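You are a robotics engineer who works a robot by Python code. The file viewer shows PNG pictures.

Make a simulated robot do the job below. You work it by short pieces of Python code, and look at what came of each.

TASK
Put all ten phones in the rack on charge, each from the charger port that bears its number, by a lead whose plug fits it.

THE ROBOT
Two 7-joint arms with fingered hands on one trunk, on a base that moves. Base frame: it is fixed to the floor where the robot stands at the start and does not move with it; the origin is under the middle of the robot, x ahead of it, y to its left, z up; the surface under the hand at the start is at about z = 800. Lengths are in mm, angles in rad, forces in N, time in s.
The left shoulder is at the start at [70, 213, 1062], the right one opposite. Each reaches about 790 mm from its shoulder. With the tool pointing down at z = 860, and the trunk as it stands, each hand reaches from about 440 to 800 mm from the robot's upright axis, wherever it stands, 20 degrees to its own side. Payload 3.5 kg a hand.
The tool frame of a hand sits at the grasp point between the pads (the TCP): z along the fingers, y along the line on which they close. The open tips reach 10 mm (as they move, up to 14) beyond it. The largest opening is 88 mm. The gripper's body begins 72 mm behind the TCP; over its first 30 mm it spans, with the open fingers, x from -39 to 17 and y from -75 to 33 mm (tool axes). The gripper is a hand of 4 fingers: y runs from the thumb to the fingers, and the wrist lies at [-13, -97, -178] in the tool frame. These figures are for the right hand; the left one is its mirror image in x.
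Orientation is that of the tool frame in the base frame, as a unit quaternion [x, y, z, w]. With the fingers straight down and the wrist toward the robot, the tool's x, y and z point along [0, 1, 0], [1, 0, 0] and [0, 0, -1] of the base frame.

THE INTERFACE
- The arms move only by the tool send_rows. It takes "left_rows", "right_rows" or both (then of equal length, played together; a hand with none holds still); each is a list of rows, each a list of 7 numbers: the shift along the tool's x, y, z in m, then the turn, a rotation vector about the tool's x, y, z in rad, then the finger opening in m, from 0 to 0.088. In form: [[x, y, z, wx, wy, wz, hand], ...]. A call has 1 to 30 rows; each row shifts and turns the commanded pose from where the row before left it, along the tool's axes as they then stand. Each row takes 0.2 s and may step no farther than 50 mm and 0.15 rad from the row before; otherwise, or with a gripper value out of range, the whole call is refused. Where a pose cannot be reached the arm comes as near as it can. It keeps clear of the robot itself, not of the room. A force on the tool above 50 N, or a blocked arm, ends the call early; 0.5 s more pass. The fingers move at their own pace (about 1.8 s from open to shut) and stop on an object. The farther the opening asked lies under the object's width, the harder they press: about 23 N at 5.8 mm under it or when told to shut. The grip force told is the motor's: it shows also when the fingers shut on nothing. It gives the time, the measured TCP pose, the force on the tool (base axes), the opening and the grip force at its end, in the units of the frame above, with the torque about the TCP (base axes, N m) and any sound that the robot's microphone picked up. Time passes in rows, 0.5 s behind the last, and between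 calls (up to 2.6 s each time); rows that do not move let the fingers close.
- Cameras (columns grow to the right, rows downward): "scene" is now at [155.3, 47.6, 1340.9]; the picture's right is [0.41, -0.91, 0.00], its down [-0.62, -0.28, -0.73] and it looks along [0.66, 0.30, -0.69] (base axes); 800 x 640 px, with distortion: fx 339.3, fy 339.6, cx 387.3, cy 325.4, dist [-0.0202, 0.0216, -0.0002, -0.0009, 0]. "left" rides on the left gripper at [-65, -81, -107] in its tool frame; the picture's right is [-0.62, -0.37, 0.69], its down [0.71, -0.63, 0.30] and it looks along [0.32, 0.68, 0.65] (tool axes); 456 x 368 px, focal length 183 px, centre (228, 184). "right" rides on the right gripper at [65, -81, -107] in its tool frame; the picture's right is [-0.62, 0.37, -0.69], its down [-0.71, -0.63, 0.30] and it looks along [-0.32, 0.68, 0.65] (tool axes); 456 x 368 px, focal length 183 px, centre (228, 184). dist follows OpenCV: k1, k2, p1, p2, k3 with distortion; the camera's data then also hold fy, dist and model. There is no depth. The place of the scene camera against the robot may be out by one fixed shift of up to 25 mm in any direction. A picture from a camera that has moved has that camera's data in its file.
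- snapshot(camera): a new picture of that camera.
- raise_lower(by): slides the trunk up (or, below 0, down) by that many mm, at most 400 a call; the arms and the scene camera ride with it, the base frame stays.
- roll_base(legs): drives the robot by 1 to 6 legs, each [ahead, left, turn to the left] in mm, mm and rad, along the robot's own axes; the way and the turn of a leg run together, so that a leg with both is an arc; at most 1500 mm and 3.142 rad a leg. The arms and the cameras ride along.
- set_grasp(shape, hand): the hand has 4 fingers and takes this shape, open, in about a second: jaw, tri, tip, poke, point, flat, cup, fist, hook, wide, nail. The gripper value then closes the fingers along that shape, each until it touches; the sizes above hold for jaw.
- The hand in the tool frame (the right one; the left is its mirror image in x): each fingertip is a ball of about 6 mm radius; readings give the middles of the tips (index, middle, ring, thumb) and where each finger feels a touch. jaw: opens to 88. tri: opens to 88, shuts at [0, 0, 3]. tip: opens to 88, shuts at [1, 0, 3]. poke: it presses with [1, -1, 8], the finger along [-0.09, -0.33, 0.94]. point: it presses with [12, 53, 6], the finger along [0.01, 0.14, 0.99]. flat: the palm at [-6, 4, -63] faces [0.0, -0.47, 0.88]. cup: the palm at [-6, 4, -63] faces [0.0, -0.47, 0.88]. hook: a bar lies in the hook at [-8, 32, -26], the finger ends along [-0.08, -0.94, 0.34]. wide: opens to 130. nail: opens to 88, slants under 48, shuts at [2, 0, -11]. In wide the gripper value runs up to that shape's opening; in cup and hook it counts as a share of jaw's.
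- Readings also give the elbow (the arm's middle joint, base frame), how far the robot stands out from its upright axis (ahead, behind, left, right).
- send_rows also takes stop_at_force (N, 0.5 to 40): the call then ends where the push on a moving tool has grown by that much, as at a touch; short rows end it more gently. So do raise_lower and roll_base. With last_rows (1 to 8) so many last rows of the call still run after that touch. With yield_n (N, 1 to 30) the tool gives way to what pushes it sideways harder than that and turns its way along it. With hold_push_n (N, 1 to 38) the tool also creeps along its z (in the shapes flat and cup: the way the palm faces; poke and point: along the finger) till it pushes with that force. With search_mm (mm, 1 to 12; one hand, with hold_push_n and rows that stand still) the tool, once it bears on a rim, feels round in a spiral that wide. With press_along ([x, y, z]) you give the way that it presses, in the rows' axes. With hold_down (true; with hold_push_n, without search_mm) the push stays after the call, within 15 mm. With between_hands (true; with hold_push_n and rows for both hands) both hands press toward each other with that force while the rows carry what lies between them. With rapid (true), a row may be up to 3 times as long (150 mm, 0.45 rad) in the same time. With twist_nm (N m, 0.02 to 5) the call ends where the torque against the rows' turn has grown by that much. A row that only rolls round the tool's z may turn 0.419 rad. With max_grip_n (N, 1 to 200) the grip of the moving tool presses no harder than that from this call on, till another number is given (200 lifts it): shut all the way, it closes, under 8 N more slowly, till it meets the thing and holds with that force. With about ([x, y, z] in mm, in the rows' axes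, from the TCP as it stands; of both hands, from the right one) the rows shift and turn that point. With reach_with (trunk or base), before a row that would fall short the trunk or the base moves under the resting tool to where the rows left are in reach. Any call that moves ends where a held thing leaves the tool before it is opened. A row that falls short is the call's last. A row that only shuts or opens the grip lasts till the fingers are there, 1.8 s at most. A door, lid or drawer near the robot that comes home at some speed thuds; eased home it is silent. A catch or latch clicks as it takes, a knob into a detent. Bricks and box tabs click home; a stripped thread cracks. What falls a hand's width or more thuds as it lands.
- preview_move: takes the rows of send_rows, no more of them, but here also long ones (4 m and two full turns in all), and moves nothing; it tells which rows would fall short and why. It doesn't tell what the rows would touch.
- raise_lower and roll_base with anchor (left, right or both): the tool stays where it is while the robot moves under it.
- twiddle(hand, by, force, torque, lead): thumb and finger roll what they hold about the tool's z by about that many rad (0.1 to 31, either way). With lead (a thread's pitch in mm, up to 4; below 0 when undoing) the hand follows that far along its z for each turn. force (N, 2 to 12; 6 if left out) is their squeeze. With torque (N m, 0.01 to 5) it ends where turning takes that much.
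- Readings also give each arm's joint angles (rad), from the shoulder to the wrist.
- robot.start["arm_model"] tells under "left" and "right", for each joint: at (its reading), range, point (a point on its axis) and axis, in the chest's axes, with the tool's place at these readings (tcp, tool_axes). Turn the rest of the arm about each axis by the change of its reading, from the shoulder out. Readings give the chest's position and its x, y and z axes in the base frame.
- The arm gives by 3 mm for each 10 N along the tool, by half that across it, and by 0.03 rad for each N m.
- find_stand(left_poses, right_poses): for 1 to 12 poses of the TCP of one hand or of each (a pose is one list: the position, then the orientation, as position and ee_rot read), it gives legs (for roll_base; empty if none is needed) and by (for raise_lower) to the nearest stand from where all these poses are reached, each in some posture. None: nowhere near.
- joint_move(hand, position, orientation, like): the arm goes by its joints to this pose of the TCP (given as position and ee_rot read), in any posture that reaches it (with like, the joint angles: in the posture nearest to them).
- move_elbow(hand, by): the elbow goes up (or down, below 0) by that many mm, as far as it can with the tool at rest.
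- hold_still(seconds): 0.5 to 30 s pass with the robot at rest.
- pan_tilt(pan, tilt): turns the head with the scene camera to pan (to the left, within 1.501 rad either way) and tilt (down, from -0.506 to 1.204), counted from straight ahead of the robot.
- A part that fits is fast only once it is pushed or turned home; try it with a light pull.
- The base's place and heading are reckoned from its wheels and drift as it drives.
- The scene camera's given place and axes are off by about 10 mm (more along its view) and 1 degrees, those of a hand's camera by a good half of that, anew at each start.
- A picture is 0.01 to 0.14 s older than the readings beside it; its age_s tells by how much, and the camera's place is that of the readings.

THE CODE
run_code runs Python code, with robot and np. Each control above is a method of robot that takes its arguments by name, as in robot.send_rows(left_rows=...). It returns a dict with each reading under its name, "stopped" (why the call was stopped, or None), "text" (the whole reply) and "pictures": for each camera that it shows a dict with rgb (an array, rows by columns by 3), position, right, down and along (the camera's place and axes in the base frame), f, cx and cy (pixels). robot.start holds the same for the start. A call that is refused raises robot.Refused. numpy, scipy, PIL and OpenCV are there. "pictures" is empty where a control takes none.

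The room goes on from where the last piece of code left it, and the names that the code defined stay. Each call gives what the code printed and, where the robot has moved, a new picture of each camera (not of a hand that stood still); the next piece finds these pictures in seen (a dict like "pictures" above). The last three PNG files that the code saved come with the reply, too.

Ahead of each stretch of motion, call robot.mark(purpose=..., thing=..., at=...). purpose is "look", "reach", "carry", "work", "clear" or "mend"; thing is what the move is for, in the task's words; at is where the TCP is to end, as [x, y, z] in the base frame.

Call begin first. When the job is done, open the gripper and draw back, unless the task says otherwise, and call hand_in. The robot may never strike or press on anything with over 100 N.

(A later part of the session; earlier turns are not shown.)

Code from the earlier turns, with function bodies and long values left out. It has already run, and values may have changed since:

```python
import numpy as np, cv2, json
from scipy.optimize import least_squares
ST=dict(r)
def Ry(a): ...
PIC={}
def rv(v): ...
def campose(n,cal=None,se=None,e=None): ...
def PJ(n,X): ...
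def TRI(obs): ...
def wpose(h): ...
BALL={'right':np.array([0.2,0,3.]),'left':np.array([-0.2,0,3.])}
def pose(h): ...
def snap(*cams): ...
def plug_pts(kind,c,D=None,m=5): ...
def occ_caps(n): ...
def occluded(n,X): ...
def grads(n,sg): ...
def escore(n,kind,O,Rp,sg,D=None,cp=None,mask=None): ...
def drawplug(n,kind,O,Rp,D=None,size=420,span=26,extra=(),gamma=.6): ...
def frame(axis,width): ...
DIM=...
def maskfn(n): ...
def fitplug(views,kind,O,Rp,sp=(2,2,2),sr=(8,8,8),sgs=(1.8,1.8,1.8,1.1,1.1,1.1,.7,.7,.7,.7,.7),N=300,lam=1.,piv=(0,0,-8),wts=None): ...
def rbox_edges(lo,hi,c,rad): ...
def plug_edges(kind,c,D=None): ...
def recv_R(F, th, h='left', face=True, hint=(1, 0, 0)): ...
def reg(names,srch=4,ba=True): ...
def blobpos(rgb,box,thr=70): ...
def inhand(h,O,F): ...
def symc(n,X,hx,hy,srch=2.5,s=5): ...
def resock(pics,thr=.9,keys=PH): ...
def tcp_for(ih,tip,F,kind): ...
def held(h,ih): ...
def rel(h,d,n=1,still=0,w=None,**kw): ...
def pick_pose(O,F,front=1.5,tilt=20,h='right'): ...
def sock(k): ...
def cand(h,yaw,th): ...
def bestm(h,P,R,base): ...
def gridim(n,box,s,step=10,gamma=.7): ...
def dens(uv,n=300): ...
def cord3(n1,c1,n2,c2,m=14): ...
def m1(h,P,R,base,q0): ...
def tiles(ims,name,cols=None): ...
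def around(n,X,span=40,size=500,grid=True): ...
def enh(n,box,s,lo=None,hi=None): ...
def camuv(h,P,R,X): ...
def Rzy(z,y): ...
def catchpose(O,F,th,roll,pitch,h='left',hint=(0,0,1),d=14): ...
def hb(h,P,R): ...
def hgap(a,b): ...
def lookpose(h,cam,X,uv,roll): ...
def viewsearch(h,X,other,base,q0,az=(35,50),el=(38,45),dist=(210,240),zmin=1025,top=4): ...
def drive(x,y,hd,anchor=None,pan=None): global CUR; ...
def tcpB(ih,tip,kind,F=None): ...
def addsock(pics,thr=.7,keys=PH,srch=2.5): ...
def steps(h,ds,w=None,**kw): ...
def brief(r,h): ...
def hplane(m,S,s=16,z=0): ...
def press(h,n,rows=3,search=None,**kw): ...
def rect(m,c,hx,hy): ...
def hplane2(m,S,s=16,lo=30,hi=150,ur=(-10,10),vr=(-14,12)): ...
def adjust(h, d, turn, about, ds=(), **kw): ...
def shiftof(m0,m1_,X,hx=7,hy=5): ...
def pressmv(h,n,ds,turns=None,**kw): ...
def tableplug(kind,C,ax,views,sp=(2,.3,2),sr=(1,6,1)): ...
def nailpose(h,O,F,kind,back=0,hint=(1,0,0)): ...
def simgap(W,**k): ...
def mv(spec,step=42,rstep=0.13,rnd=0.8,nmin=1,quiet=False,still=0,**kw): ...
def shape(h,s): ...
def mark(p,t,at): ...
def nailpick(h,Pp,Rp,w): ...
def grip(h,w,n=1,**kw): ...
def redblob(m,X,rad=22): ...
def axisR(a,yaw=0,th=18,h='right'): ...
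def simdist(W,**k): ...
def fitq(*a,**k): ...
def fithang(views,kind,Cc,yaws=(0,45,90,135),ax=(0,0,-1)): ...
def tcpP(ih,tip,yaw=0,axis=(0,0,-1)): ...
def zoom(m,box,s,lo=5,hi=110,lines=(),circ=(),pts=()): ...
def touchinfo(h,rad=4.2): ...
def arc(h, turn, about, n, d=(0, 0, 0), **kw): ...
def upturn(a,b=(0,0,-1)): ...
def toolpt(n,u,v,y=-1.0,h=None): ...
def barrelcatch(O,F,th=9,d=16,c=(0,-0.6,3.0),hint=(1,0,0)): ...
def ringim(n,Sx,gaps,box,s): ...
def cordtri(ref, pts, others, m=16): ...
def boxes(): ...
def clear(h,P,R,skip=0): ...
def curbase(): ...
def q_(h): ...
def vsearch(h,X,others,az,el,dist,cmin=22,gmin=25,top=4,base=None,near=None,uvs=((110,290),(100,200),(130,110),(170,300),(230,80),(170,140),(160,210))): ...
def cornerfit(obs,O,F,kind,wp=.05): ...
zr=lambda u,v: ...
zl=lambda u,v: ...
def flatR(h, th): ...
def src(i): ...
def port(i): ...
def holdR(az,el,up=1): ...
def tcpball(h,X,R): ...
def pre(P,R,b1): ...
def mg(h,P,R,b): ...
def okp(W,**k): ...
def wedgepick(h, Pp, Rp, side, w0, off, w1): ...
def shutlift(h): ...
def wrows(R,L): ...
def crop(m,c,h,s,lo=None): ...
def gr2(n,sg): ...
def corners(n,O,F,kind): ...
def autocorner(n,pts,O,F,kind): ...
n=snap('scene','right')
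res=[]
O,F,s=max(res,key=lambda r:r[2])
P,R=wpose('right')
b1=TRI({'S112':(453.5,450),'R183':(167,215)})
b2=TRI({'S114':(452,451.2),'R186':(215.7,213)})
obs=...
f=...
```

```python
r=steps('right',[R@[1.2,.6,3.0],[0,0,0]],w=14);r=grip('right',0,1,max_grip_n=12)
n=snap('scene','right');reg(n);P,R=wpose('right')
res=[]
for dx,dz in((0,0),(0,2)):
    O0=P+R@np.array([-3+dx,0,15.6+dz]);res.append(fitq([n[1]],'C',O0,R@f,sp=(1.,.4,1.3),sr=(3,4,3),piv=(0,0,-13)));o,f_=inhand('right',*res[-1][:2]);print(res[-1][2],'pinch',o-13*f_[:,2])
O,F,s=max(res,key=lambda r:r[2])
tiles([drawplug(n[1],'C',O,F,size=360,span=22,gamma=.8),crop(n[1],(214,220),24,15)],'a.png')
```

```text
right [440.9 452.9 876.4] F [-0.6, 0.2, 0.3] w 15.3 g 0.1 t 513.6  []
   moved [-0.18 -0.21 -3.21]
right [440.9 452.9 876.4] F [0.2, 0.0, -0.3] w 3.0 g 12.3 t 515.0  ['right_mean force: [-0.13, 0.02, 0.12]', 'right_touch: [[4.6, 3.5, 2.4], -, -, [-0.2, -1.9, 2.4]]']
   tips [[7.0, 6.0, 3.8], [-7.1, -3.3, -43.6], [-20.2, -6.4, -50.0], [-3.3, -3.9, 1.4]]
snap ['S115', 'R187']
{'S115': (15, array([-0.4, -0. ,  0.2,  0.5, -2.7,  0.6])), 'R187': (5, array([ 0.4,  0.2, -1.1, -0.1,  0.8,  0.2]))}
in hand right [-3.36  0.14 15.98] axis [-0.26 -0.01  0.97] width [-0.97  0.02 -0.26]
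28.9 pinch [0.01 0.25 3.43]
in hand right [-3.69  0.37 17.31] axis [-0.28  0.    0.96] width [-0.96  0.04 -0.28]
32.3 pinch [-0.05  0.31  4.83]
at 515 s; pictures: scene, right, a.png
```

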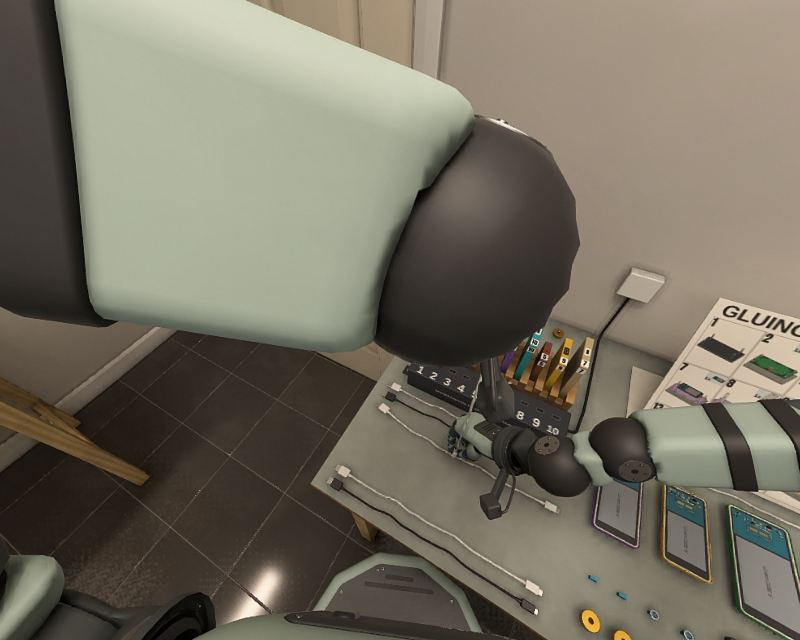

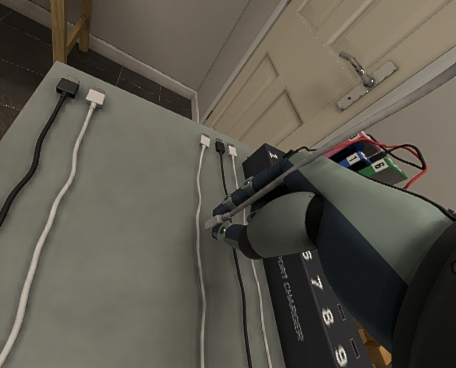

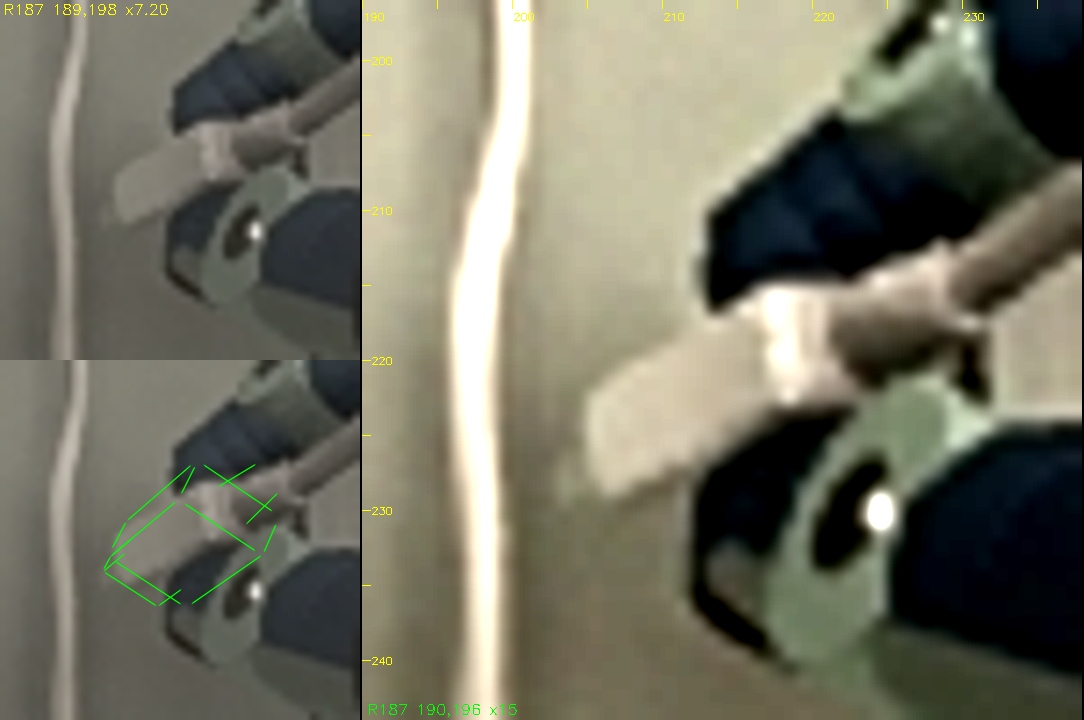

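```python
last={}
for k in PIC:
    st=PIC[k].get('st') or {}
    for h in('left','right'):
        if h+'_fingertips' not in st or st[h+'_grip_force']<3: continue
        t=np.array(st[h+'_fingertips']);key=(round(st[h+'_grip_force']),round(st[h+'_width']),round((t[0,0]-t[3,0])/1.5))
        if last.get(h)!=key and st[h+'_shape'] in('tip','tri'):
            last[h]=key;print(k,h[0],st[h+'_shape'],'g',st[h+'_grip_force'],'w',st[h+'_width'],'i',t[0].tolist(),'t',t[3].tolist())
```

```text
R13 r tip g 9.6 w 16.6 i [-0.1, 13.1, 2.0] t [0.5, -11.9, 2.1]
R14 r tip g 7.3 w 0.1 i [0.6, 5.3, 3.7] t [-0.4, -4.7, 3.4]
L20 l tip g 22.9 w 9.9 i [-0.8, 8.2, 1.6] t [-0.3, -5.9, 0.7]
R26 l tip g 22.6 w 10.0 i [-0.8, 8.2, 1.6] t [-2.4, -5.8, 0.4]
R27 l tip g 22.6 w 9.2 i [-1.0, 6.4, 1.0] t [-2.1, -8.3, 2.3]
R28 l tip g 22.6 w 10.7 i [-1.5, 6.8, 1.0] t [-0.9, -6.8, 1.8]
R29 l tip g 22.7 w 10.7 i [-1.5, 6.8, 1.0] t [-2.5, -7.1, 1.2]
R30 l tip g 22.8 w 10.2 i [-1.5, 6.8, 1.0] t [-1.1, -8.1, 1.4]
L33 l tip g 22.8 w 8.0 i [-1.1, 6.1, 1.3] t [0.1, -10.9, 1.7]
L34 l tip g 13.0 w 1.6 i [-1.8, 5.9, 3.1] t [6.6, -9.3, 2.3]
R48 l tip g 19.7 w 1.1 i [-1.0, 6.0, 4.0] t [-0.5, -11.5, 1.9]
L43 l tip g 20.1 w 0.7 i [-1.0, 6.0, 4.0] t [1.0, -10.0, 2.6]
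L44 l tip g 20.0 w 3.2 i [-4.7, -17.1, -7.0] t [2.5, 10.0, -5.1]
S43 l tip g 20.1 w 0.2 i [-6.0, -19.5, -8.2] t [1.9, 13.2, -5.0]
S53 l tip g 19.9 w 8.3 i [-0.7, 5.8, 1.8] t [-0.2, -7.2, 1.2]
S54 l tip g 19.6 w 8.0 i [-0.7, 5.8, 1.8] t [0.3, -6.7, 0.4]
S55 l tip g 20.1 w 7.4 i [-2.2, 7.0, 2.0] t [-0.5, -7.3, 1.1]
S57 l tip g 20.3 w 5.3 i [-1.1, 7.6, 3.2] t [1.5, -5.9, 1.6]
S58 l tip g 19.8 w 5.8 i [-1.1, 7.6, 3.2] t [0.3, -5.9, 0.3]
S59 l tip g 19.8 w 6.1 i [-1.1, 7.6, 3.2] t [-0.5, -6.0, 0.4]
S60 l tip g 19.8 w 5.7 i [-1.1, 7.6, 3.2] t [1.5, -5.5, 1.4]
S61 l tip g 20.3 w 5.1 i [-1.1, 7.6, 3.2] t [2.5, -5.8, 0.9]
S62 l tip g 20.3 w 6.0 i [-1.1, 7.6, 3.2] t [-1.0, -5.7, 0.8]
R74 l tip g 20.2 w 5.6 i [-0.8, 6.8, 1.5] t [2.1, -6.9, 1.4]
L71 r tri g 19.5 w 0.0 i [7.9, 3.5, 3.1] t [0.1, -0.4, 1.3]
L77 r tri g 4.0 w 2.2 i [7.4, 5.9, 3.3] t [1.4, -7.8, 2.0]
S72 r tri g 4.5 w 2.7 i [7.5, 7.3, 3.0] t [1.4, -7.8, 2.0]
L82 l tip g 21.6 w 0.2 i [-1.7, 4.1, 4.1] t [3.5, -8.4, 1.2]
L82 r tri g 3.8 w 1.0 i [7.5, 7.3, 3.0] t [1.4, -6.5, 3.0]
L83 l tip g 7.8 w 1.8 i [-5.0, 5.0, 3.7] t [-1.1, -10.3, 1.9]
L84 r tri g 4.6 w 1.9 i [7.5, 7.0, 3.7] t [-0.2, -6.6, 1.8]
L85 l tip g 12.0 w 4.4 i [-2.2, 5.2, 2.8] t [0.5, -9.7, 2.0]
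S74 r tri g 4.5 w 2.9 i [7.3, 5.8, 2.6] t [0.5, -6.5, 1.6]
S75 l tip g 15.1 w 3.1 i [-2.3, 4.5, 3.9] t [-0.5, -8.8, 1.5]
S75 r tri g 4.5 w 2.4 i [7.3, 5.8, 2.6] t [0.8, -7.6, 2.2]
S77 r tri g 4.2 w 0.9 i [7.0, 5.8, 2.9] t [1.0, -7.6, 3.7]
L91 r tri g 4.8 w 2.9 i [7.8, 6.8, 3.3] t [1.6, -7.0, 1.3]
L92 r tri g 8.7 w 2.5 i [6.6, 7.4, 4.0] t [2.6, -3.3, 0.9]
L93 r tri g 8.6 w 2.5 i [8.1, 7.0, 3.6] t [2.6, -3.3, 0.9]
L96 r tri g 4.8 w 0.1 i [6.1, 1.2, 2.8] t [0.4, -1.6, 1.3]
L97 r tri g 5.7 w 0.1 i [5.8, 0.1, 2.4] t [0.4, -1.6, 1.3]
L99 r tri g 5.7 w 0.1 i [6.7, -0.4, 1.6] t [-0.8, -1.4, 1.7]
R116 r tip g 3.1 w 0.5 i [2.3, 7.3, 3.9] t [-0.3, -9.7, 2.1]
R117 r tip g 8.7 w 6.3 i [2.0, 7.5, 3.0] t [-0.7, -9.5, 3.0]
R118 r tip g 7.5 w 6.0 i [2.0, 7.5, 3.0] t [-0.4, -9.8, 2.5]
S85 r tip g 11.9 w 4.2 i [7.9, 2.3, 2.1] t [-6.9, -4.2, 0.2]
R122 r tip g 6.1 w 0.1 i [1.0, 8.4, 3.9] t [-0.5, -7.7, 3.2]
R123 r tip g 3.2 w 0.1 i [1.6, 4.0, 3.9] t [-0.3, -4.6, 2.0]
R125 r tip g 6.1 w 0.0 i [2.0, 3.6, 3.8] t [0.4, -6.6, 4.2]
R133 r tip g 4.5 w 7.0 i [0.5, 8.0, 2.8] t [-0.1, -8.9, 0.6]
R135 r tip g 8.7 w 3.9 i [0.7, 7.5, 4.3] t [-0.7, -9.1, 2.0]
R136 r tip g 8.4 w 4.7 i [1.3, 8.5, 2.9] t [-0.7, -9.1, 2.0]
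R137 r tip g 8.1 w 4.8 i [1.3, 8.5, 2.9] t [1.1, -8.2, 2.0]
R138 r tip g 7.3 w 3.7 i [0.8, 4.7, 2.2] t [0.4, -7.0, 2.6]
R142 r tip g 5.7 w 1.2 i [0.9, 7.1, 1.9] t [-0.1, -5.9, 1.8]
R143 r tip g 6.6 w 0.2 i [1.0, 6.9, 4.0] t [0.2, -5.8, 2.9]
R144 r tip g 8.5 w 0.2 i [1.0, 6.9, 4.0] t [-0.9, -5.9, 1.8]
R145 r tip g 7.9 w 0.2 i [0.7, 3.2, 3.1] t [-2.9, 0.2, 0.8]
R149 r tip g 6.8 w 0.2 i [0.9, 5.9, 3.9] t [0.0, -7.6, 3.7]
R150 r tip g 5.2 w 0.2 i [0.9, 5.9, 3.9] t [0.0, -7.6, 3.7]
R151 r tip g 4.2 w 0.2 i [0.9, 5.9, 3.9] t [0.0, -7.6, 3.7]
R155 l tip g 8.0 w 3.8 i [-1.7, 8.9, 4.6] t [0.6, -9.6, 2.2]
R156 l tip g 13.4 w 3.9 i [-3.9, 9.5, 3.6] t [0.5, -8.3, 1.9]
R157 l tip g 6.3 w 3.1 i [-1.6, 9.7, 4.2] t [2.0, -10.4, 3.0]
R158 l tip g 8.0 w 3.2 i [-1.6, 9.7, 4.2] t [1.3, -10.6, 3.4]
R159 l tip g 12.8 w 3.1 i [-1.6, 9.7, 4.2] t [3.6, -8.2, 1.6]
R160 l tip g 6.2 w 2.7 i [-1.6, 9.7, 4.2] t [2.6, -8.5, 3.2]
R161 l tip g 7.9 w 2.9 i [-1.6, 9.7, 4.2] t [2.6, -8.5, 3.2]
R162 l tip g 11.2 w 2.9 i [-1.6, 9.7, 4.2] t [2.5, -7.3, 2.6]
R163 l tip g 11.3 w 2.5 i [-1.6, 9.7, 4.2] t [2.5, -7.3, 2.6]
R165 l tip g 8.3 w 0.1 i [-1.0, 5.0, 4.7] t [0.0, -7.1, 2.8]
R166 l tip g 8.4 w 0.1 i [-2.1, -1.6, 1.3] t [4.7, -1.0, 0.8]
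R168 l tip g 6.1 w 6.6 i [-1.6, 6.2, 3.3] t [-0.3, -8.2, 2.1]
R169 l tip g 4.4 w 8.0 i [-0.8, 5.6, 2.4] t [-0.3, -8.2, 2.1]
R170 l tip g 3.5 w 8.5 i [-0.8, 5.6, 2.4] t [0.3, -7.6, 0.4]
R171 l tip g 7.2 w 5.0 i [-1.4, 6.5, 2.9] t [0.0, -6.7, 2.5]
R172 l tip g 3.3 w 5.4 i [-1.4, 6.5, 2.9] t [0.1, -7.5, 2.0]
R173 l tip g 8.0 w 2.8 i [-1.1, 4.3, 2.9] t [0.1, -7.5, 2.0]
S105 l tip g 7.6 w 0.0 i [-0.6, 5.4, 3.4] t [1.0, -0.7, 1.9]
S106 l tip g 7.3 w 0.0 i [-1.5, 4.8, 4.3] t [0.9, -2.4, 1.7]
S115 r tip g 12.3 w 3.0 i [7.0, 6.0, 3.8] t [-3.3, -3.9, 1.4]
at 515 s; pictures: none, as the robot has not moved
```

```python
P,R=wpose('right')
F0=rv(R[:,2]*np.radians(-40))@R@f;O0=P+R@[-1.5,1,16];print(corners('R187',O0,F0,'C'))
obs=[('R187',(-1,-1,1),(216.7,215.3)),('R187',(-1,1,1),(217.3,223)),('R187',(-1,-1,0),(204.7,222.3)),('R187',(-1,1,0),(206,229.5))]
def pinchfit(h,obs,O,F,kind,wt=1.):
    # corners + both finger touches lying on the flat faces
    P,R=wpose(h);T=np.array(ST[h+'_fingertips'])[[0,3]]@R.T+P;mid=T.mean(0);D=DIM[kind]
    cs=lambda c:np.array([c[0]*(D['W']/2-.35),c[1]*(D['T']/2-.35),-D['L']*c[2]])
    def fn(x):
        Rr=rv(x[3:])@F;o=O+x[:3];e=[]
        for n,c,uv in obs: e+=list(PJ(n,o+Rr@cs(c))-np.array(uv))
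        return np.r_[e,wt*((mid-o)@Rr[:,1]),x[:3]*.03,x[3:]*2]
    s=least_squares(fn,np.zeros(6));o,Rr=O+s.x[:3],rv(s.x[3:])@F;print('rms',np.sqrt((s.fun[:-7]**2).mean()).round(2),'tips in plug',((T-o)@Rr).round(1).tolist());return o,Rr
O2,F2=pinchfit('right',obs,O0,F0,'C');o,f2=inhand('right',O2,F2);print('pinch',o-13*f2[:,2])
tiles([drawplug(m,'C',O2,F2,size=400,span=22,gamma=.8) for m in('R187','S115')],'a.png')
```

```text
{(1, 1, 1): [227.9, 222.8], (1, 1, 0): [216.8, 226.9], (1, -1, 1): [226.6, 214.9], (1, -1, 0): [215.8, 219.8], (-1, 1, 1): [214.4, 224.0], (-1, 1, 0): [204.3, 228.2], (-1, -1, 1): [213.3, 215.8], (-1, -1, 0): [203.4, 220.8]}
rms 0.41 tips in plug [[-6.2, -7.4, -20.4], [-4.2, 6.9, -20.8]]
in hand right [-6.11  4.05 22.09] axis [-0.19 -0.    0.98] width [-0.77  0.63 -0.14]
pinch [-3.69  4.11  9.31]
at 515 s; pictures: a.png
```

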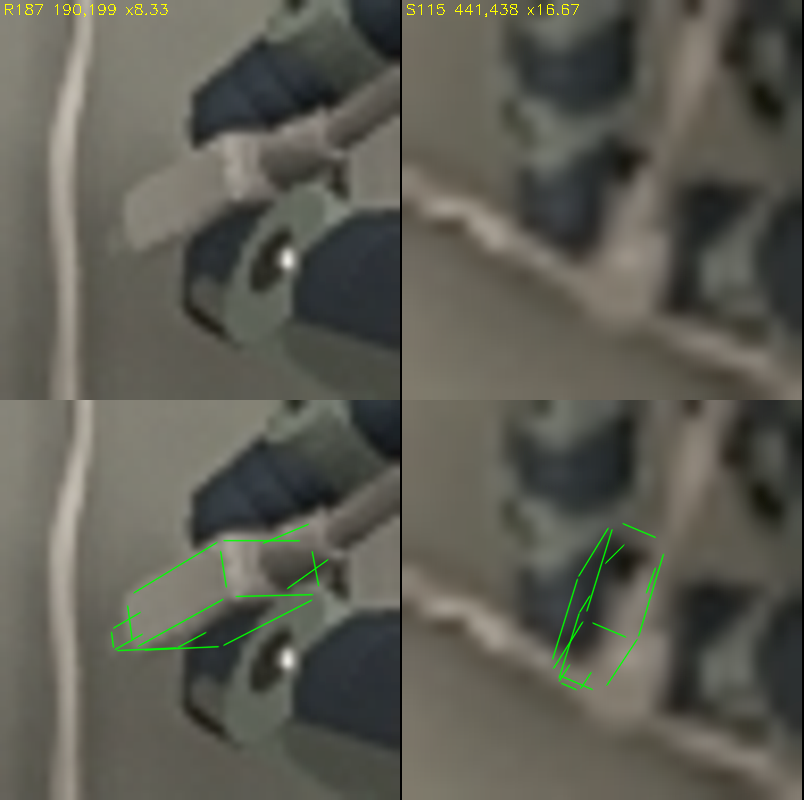

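```python
obs2=obs+[('S115',(-1,0,1),(454.2,453.3)),('S115',(-1,0,0),(453.0,456.3))]
O2,F2=pinchfit('right',obs2,O0,F0,'C');o,f2=inhand('right',O2,F2);print('pinch',o-13*f2[:,2])
tiles([drawplug(m,'C',O2,F2,size=400,span=22,gamma=.8) for m in('R187','S115')]+[crop('S115',(453,450),12,30)],'a.png')
```

```text
rms 0.44 tips in plug [[-1.9, -8.5, -15.3], [-1.4, 6.0, -15.6]]
in hand right [-3.31  1.5  17.26] axis [-0.21  0.01  0.98] width [-0.69  0.7  -0.15]
pinch [-0.64  1.37  4.54]
at 515 s; pictures: a.png
```

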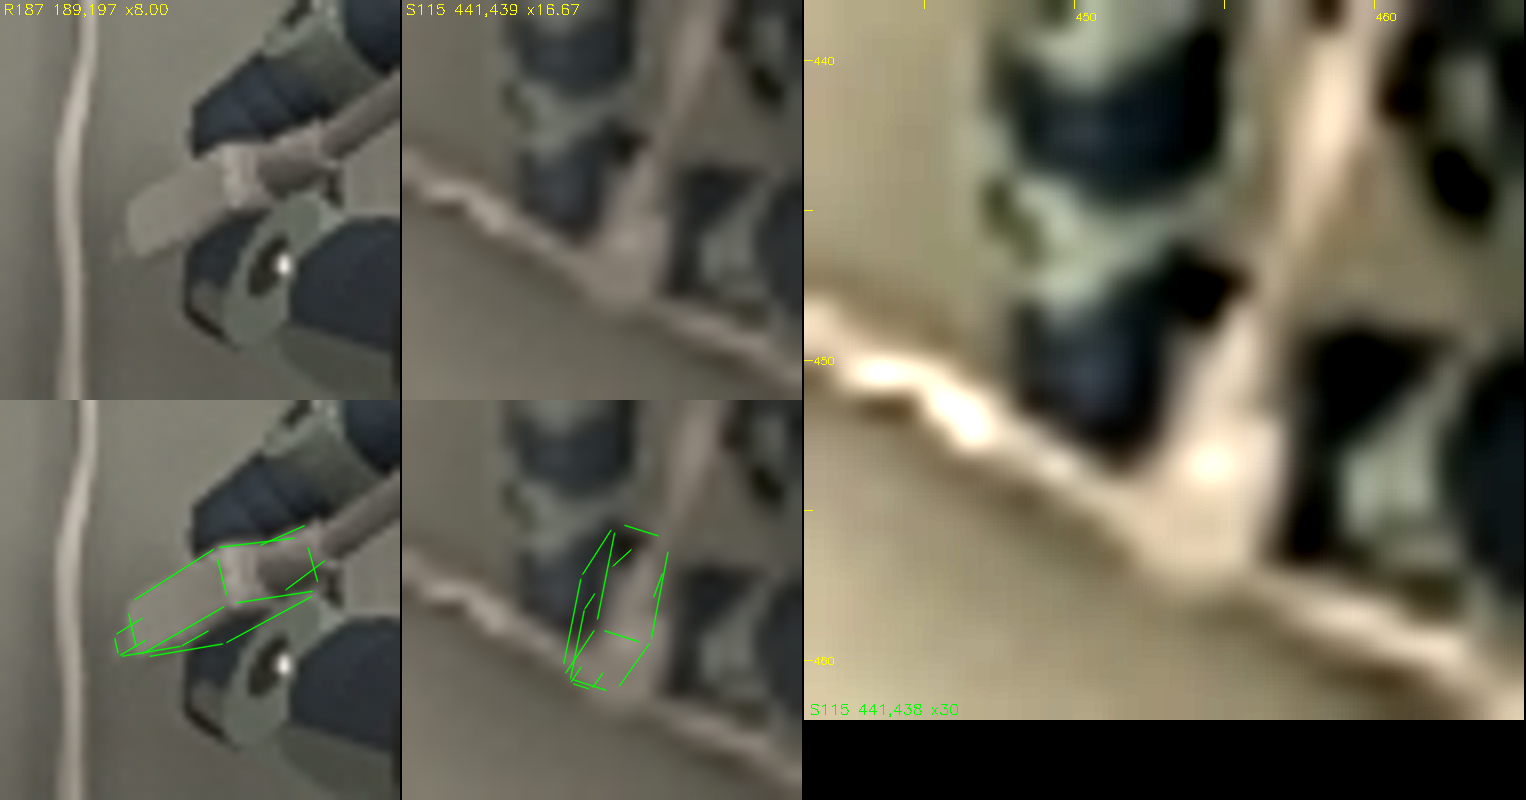

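```python
mark('mend','phone plug for phone 3',wpose('right')[0])
r=grip('right',15,5)
n=snap('scene','right');reg(n)
tiles([crop(n[0],(453,450),12,30),crop(n[1],(214,220),24,15)],'a.png')
```

```text
right [440.4 453.8 876.2] F [0.2, 0.3, 0.4] w 14.0 g 0.0 t 517.3  ['right_mean force: [-0.01, -0.33, 0.07]']
   tips [[-0.3, 14.3, 3.7], [-7.0, -3.0, -40.2], [-21.2, -5.7, -46.5], [-0.2, -14.2, 2.9]]
snap ['S116', 'R188']
{'S116': (15, array([-0.3, -0. ,  0.2,  0.5, -2.6,  0.6])), 'R188': (5, array([ 0.5,  0.2, -1. , -0.1,  0.9,  0.1]))}
at 518 s; pictures: scene, right, a.png
```

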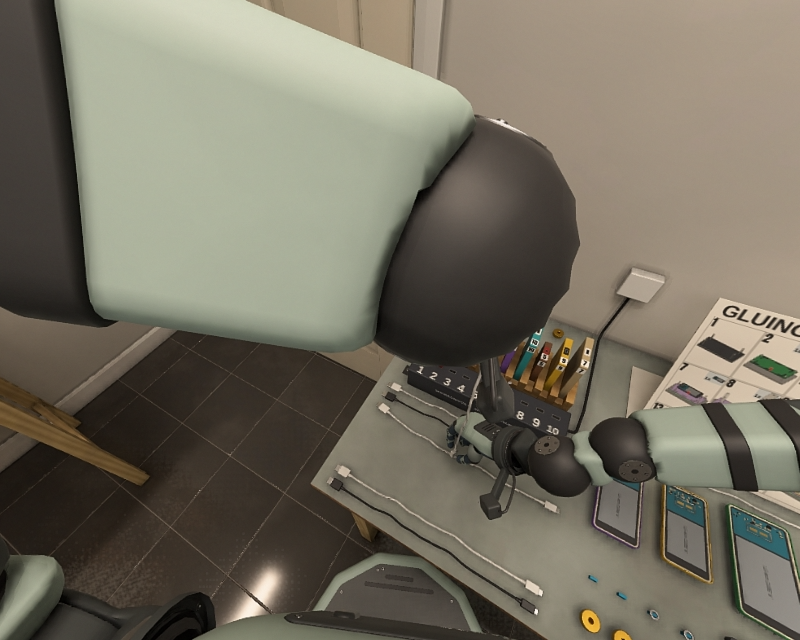

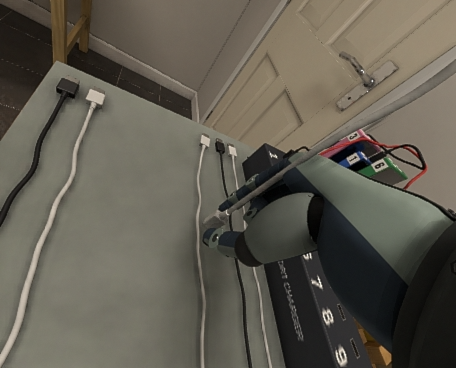

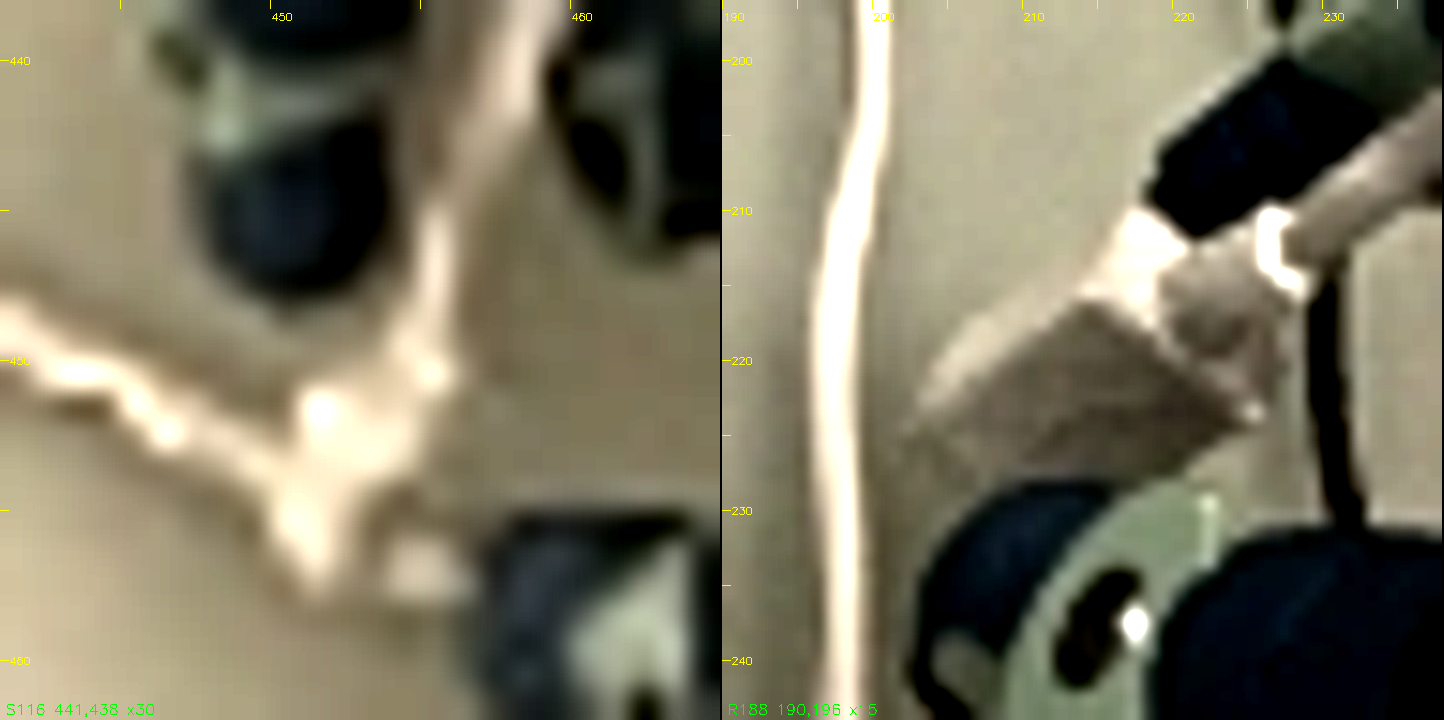

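```python
n=snap('scene','right','left');reg(n);P,R=wpose('right')
obs=[('R188',(-1,1,1),(213.8,215.6)),('R188',(-1,-1,1),(217.5,209.5)),('R188',(1,1,1),(226,224)),('R188',(-1,1,0),(202,225)),('R188',(-1,-1,0),(206,218.2))]
b2=TRI({'S116':(452.2,452.2),'R188':(217,213.3)});print('blob',R.T@(b2-P))
O2,F2=cornerfit(obs,P+R@[-2,0,16],R@f,'C',wp=.05);o,f2=inhand('right',O2,F2);print('pinch',o-13*f2[:,2],'blob',R.T@(O2+F2@[-4,0,-19.6]-P))
print(wpose('left')[0],ST['chest position'])
tiles([crop(n[0],(453,450),12,30),crop(n[1],(214,220),24,15),crop('L170',(232,212),30,12),crop(n[2],(232,212),30,12)],'a.png',2)
```

```text
snap ['S117', 'R189', 'L174']
{'S117': (15, array([-0.3, -0. ,  0.2,  0.5, -2.6,  0.6])), 'R189': (5, array([ 0.5,  0.1, -1. , -0.1,  0.9,  0.2])), 'L174': (11, array([ 0.1,  0.1, -0.1, -0.3,  0.3, -0.3]))}
blob [ 7.74 -0.02 -2.65]
rms 0.43
in hand right [ 2.39 -5.41  8.23] axis [-0.25 -0.    0.97] width [-0.97  0.01 -0.25]
pinch [ 5.66 -5.4  -4.36] blob [11.19 -5.44 -9.74]
[ 470.5   500.74 1204.86] [88.9, 373.0, 1210.1]
at 522 s; pictures: a.png
```

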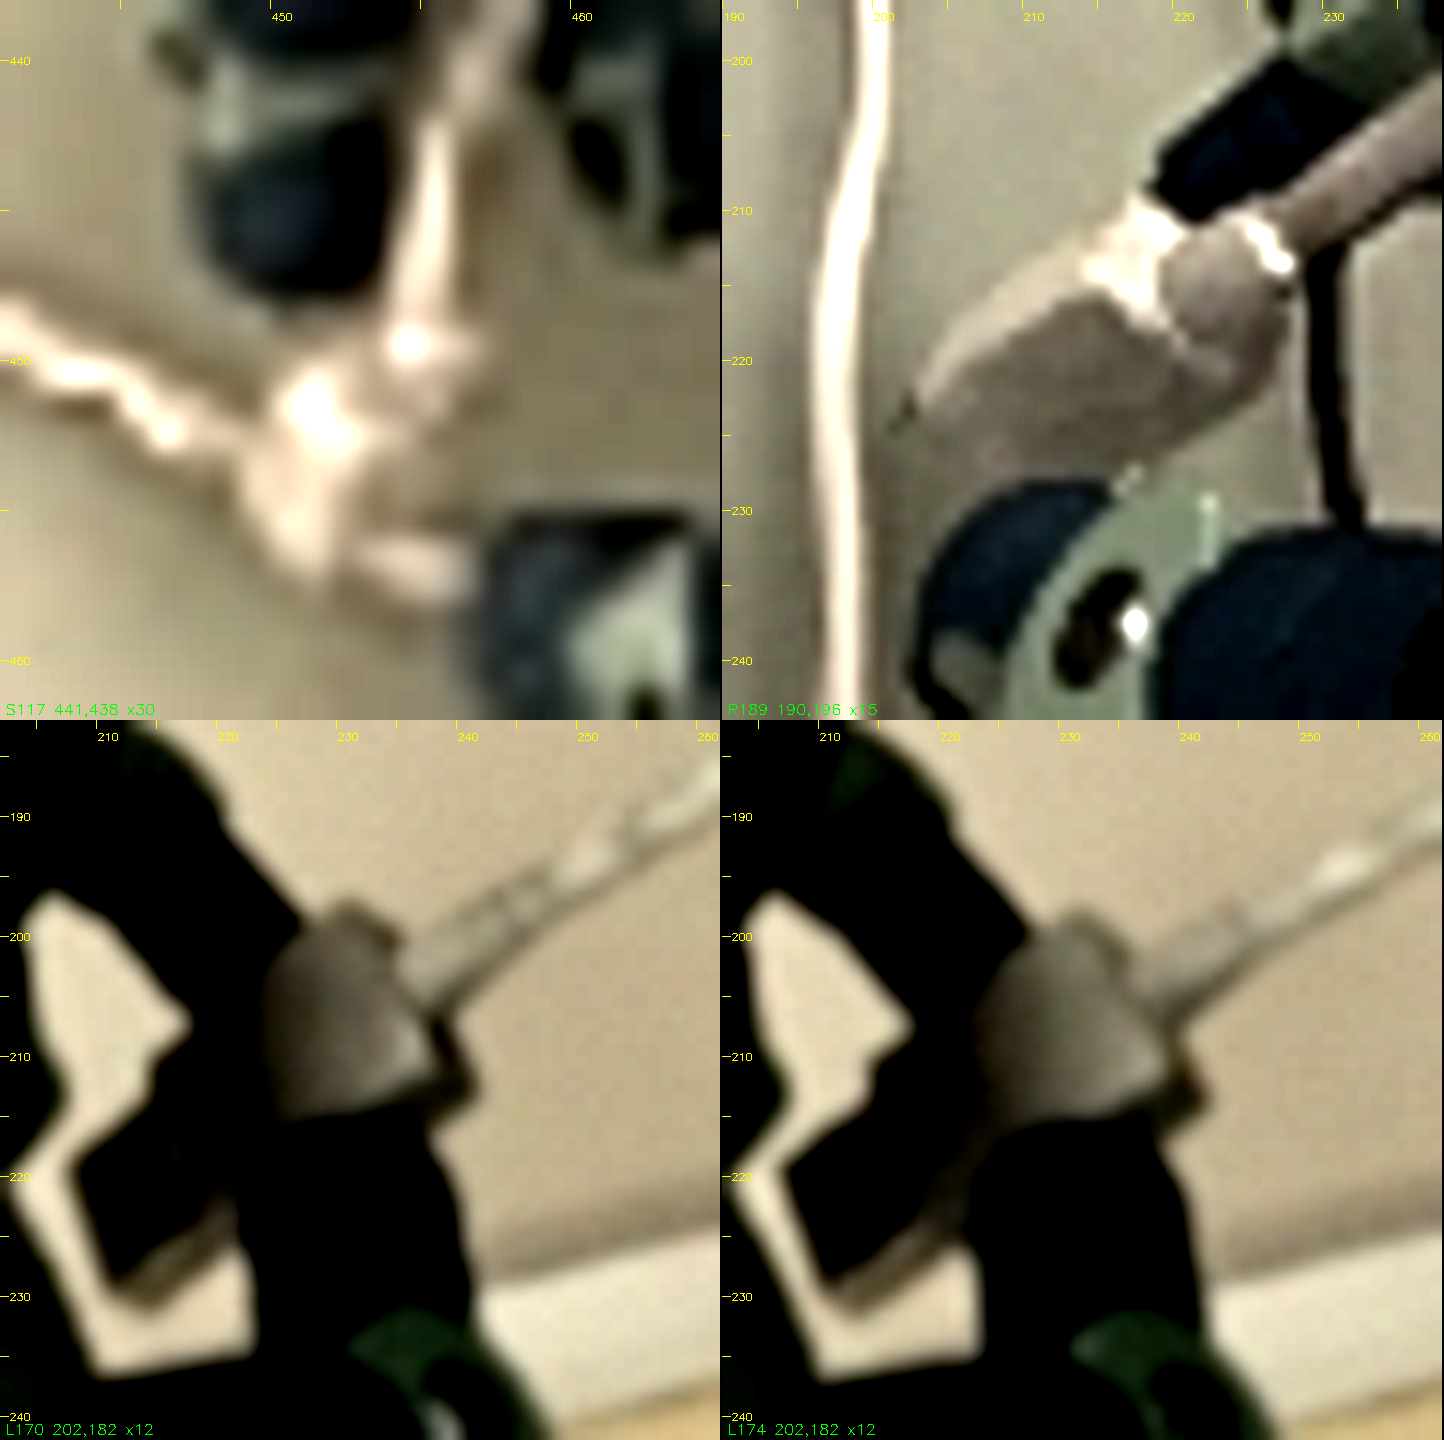

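```python
P,R=wpose('right');r=arc('right',R[:,1]*4,P+R@BALL['right'],2);r=grip('right',15,3)
n=snap('scene','right');reg(n)
tiles([crop(n[0],(453,450),12,30),crop(n[1],(214,220),24,15)],'a.png')
```

```text
right [441.1 453.2 876.7] F [0.3, -1.3, 0.6] w 14.0 g 0.1 t 525.3  []
   moved [ 0.76 -0.59  0.54] z [-0.18  0.2  -0.96]
right [441.1 453.2 876.7] F [0.4, 0.5, -0.9] w 14.0 g 0.0 t 526.1  ['right_mean force: [0.15, -0.15, -0.12]']
   tips [[-0.3, 14.3, 3.7], [-7.0, -3.0, -40.2], [-21.2, -5.7, -46.5], [-0.2, -14.2, 2.9]]
snap ['S118', 'R190']
{'S118': (14, array([-0.3, -0. ,  0.2,  0.6, -2.5,  0.5])), 'R190': (5, array([ 0. ,  0.1, -0.9, -0.1, -0.2,  0.1]))}
at 526 s; pictures: scene, right, a.png
```

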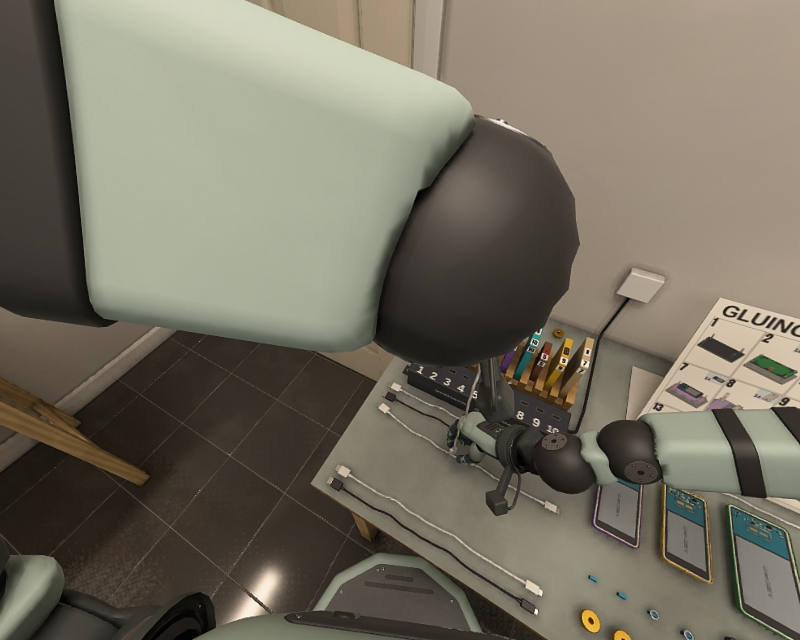

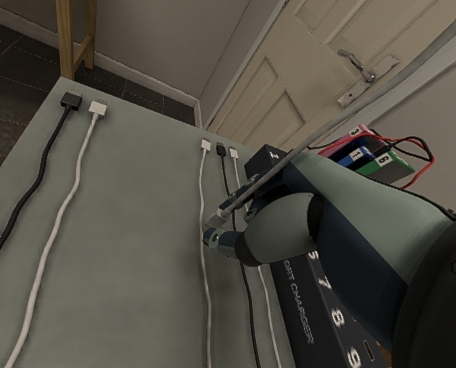

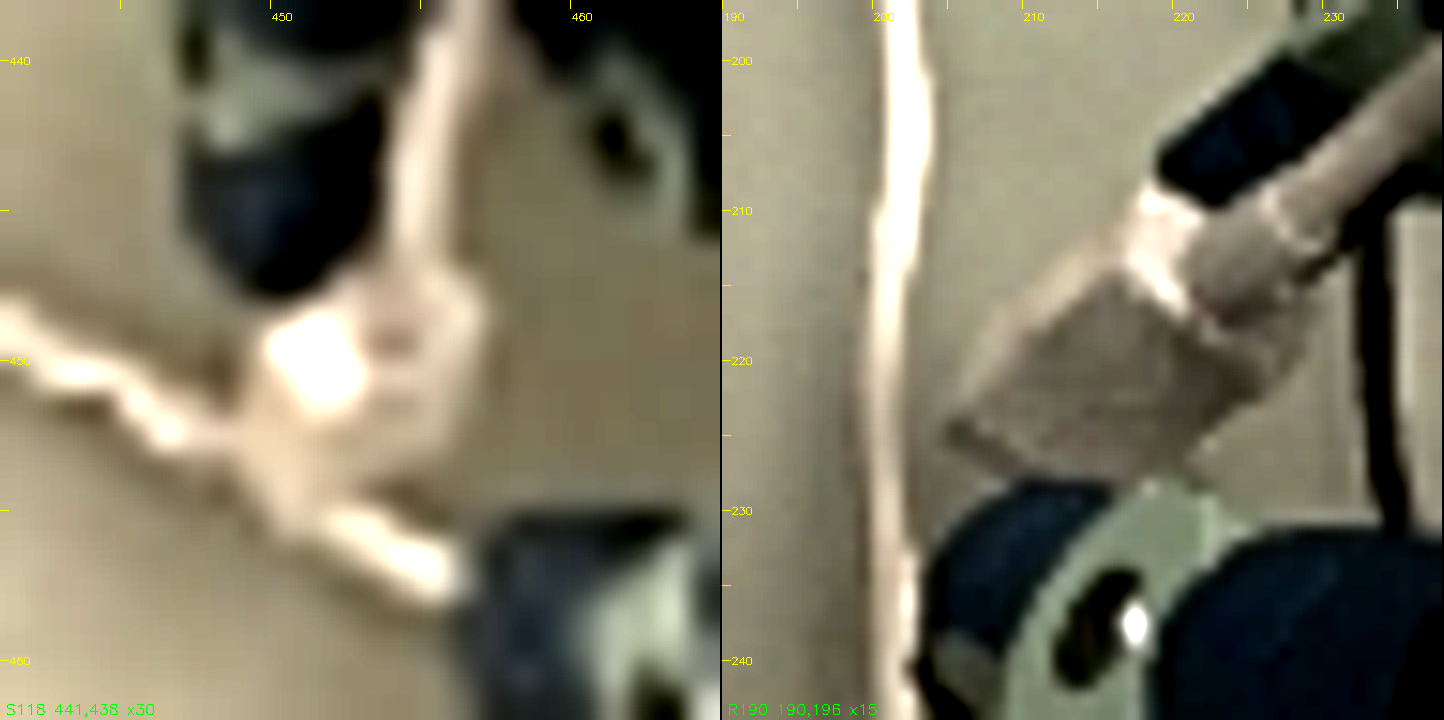

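```python
P,R=wpose('right')
b2=TRI({'S118':(451.6,450.1),'R190':(218.7,211.8)});print('blob',R.T@(b2-P))
obs=[('R190',(-1,1,1),(216.5,213.3)),('R190',(-1,-1,1),(218.7,207.8)),('R190',(1,1,1),(227,221)),('R190',(-1,1,0),(205.5,224)),('R190',(-1,-1,0),(208,217.5)),('S118',(-1,0,1),(450.8,450.6)),('S118',(1,0,1),(456.8,448.2))]
O2,F2=cornerfit(obs,P+R@[-2,0,16],R@Ry(-4)@f,'C',wp=.05);o,f2=inhand('right',O2,F2);print('pinch',o-13*f2[:,2],'blob',R.T@(O2+F2@[-4,0,-19.6]-P))
n=snap('scene','right');reg(n)
O3,F3=fitplug(n,'C',O2,F2,sp=(1.,1.,1),sr=(3,3,4),piv=(0,0,-12));o,f3=inhand('right',O3,F3);print('pinch',o-13*f3[:,2])
tiles([drawplug(m,'C',O3,F3,size=400,span=22,gamma=.8) for m in n],'a.png')
```

```text
blob [ 6.61  3.1  -0.93]
rms 0.43
in hand right [-2.08  0.94 15.06] axis [-0.29 -0.06  0.95] width [-0.96  0.   -0.29]
pinch [1.69 1.73 2.65] blob [ 7.44  2.13 -2.49]
snap ['S119', 'R191']
{'S119': (14, array([-0.3, -0. ,  0.2,  0.6, -2.5,  0.5])), 'R191': (5, array([ 0. ,  0.1, -0.9, -0.1, -0.2,  0.1]))}
fit C score 49.1 shift [ 0.91 -0.19  0.09] turn [-0.99  3.58  0.98]
in hand right [-3.71  0.93 14.64] axis [-0.35 -0.08  0.93] width [-0.94 -0.01 -0.35]
pinch [0.83 1.95 2.5 ]
at 526 s; pictures: a.png
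```

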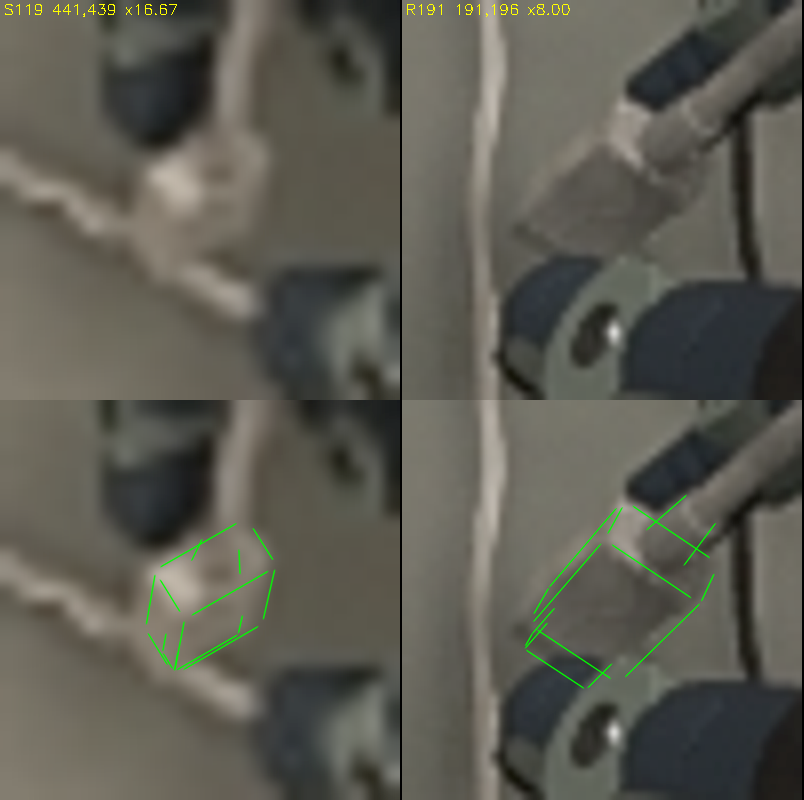

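```python
r=steps('right',[R@[.9,1.4,-.2],[0,0,0]],w=15);r=grip('right',0,1,max_grip_n=7)
r=grip('right',0,2,max_grip_n=7)
n=snap('scene','right');reg(n)
tiles([crop(n[0],(453,450),12,30),crop(n[1],(214,220),24,15)],'a.png')
```

```text
right [440.7 456.5 878. ] F [-0.2, 0.9, 0.0] w 14.0 g 0.1 t 526.6  []
   moved [-0.11  2.53  1.41]
right [440.7 456.5 878. ] F [-0.3, 0.6, -0.5] w 3.0 g 7.1 t 528.1  ['right_mean force: [-0.28, -0.25, -0.08]', 'right_touch: [[1.2, 3.7, 3.3], -, -, [0.1, -3.5, 2.9]]']
   tips [[1.5, 7.3, 4.0], [-6.8, -3.2, -44.3], [-21.6, -6.3, -49.7], [-0.3, -7.7, 2.5]]
right [440.7 456.5 878. ] F [0.0, -0.1, -1.0] w 2.4 g 6.5 t 528.7  ['right_mean force: [-0.04, 0.02, -0.12]', 'right_touch: [[1.0, 3.0, 3.3], -, -, [0.6, -3.6, 2.5]]']
   tips [[1.1, 8.1, 3.2], [-7.9, -3.4, -47.3], [-20.8, -5.0, -52.9], [-0.3, -7.7, 2.5]]
snap ['S120', 'R192']
{'S120': (14, array([-0.3, -0. ,  0.2,  0.6, -2.4,  0.5])), 'R192': (6, array([-0.3,  0.6, -0.4, -0.7, -0. , -0.1]))}
at 529 s; pictures: scene, right, a.png
```

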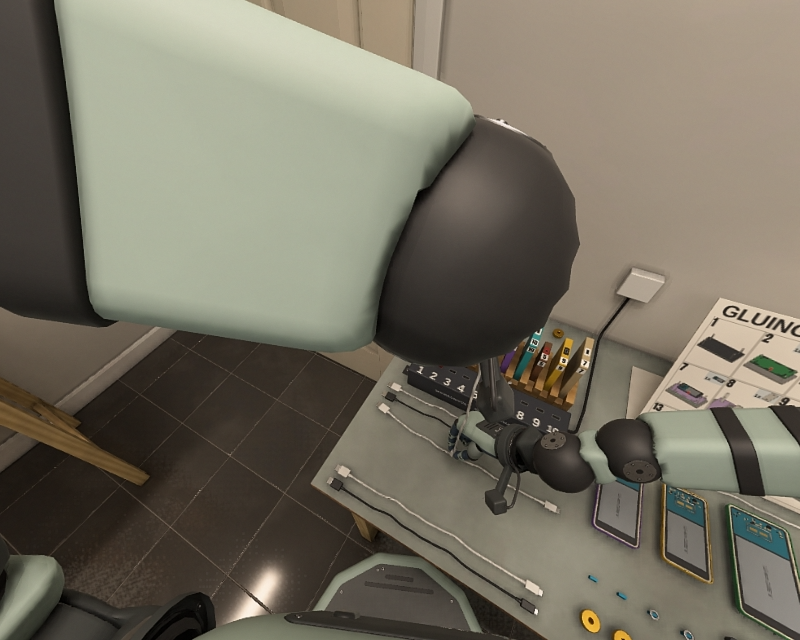

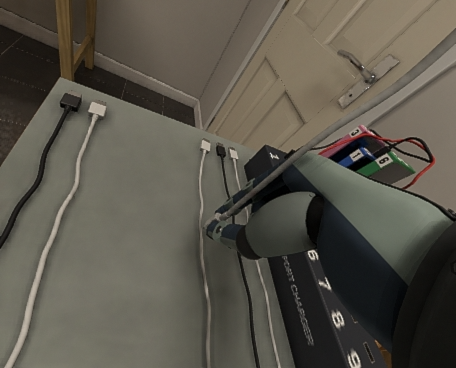

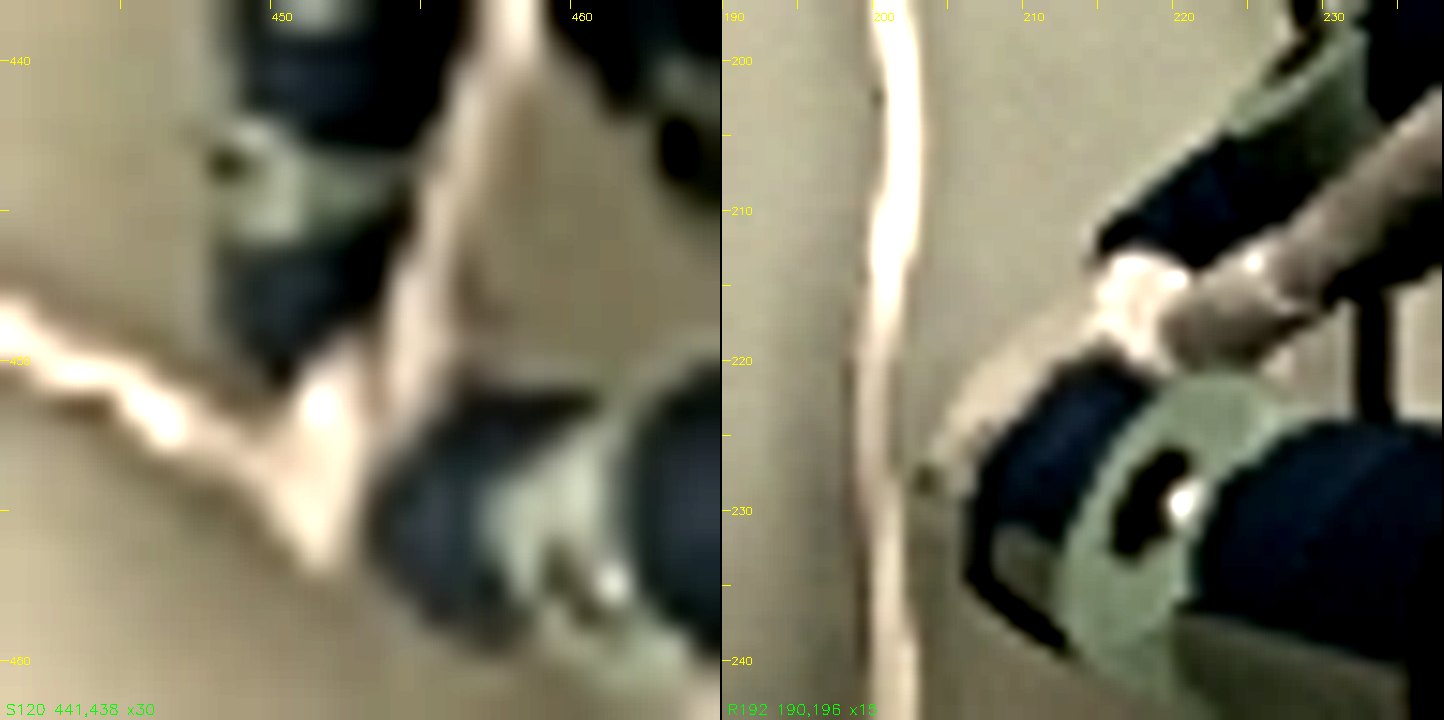

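```python
r=grip('right',0,3,max_grip_n=10.5)
t=np.array(ST['right_fingertips'])
if t[0,0]-t[3,0]<3.5: r=grip('right',0,4,max_grip_n=14)
```

```text
right [440.8 455.7 878. ] F [-0.7, 0.2, -0.2] w 3.0 g 10.8 t 529.6  ['right_mean force: [0.01, -0.06, -0.07]', 'right_touch: [[2.3, 4.2, 2.4], -, -, [0.4, -2.8, 1.6]]']
   tips [[3.7, 6.4, 3.1], [-6.7, -2.0, -48.9], [-21.4, -3.5, -55.3], [-1.9, -6.6, 1.6]]
at 530 s; pictures: scene
```

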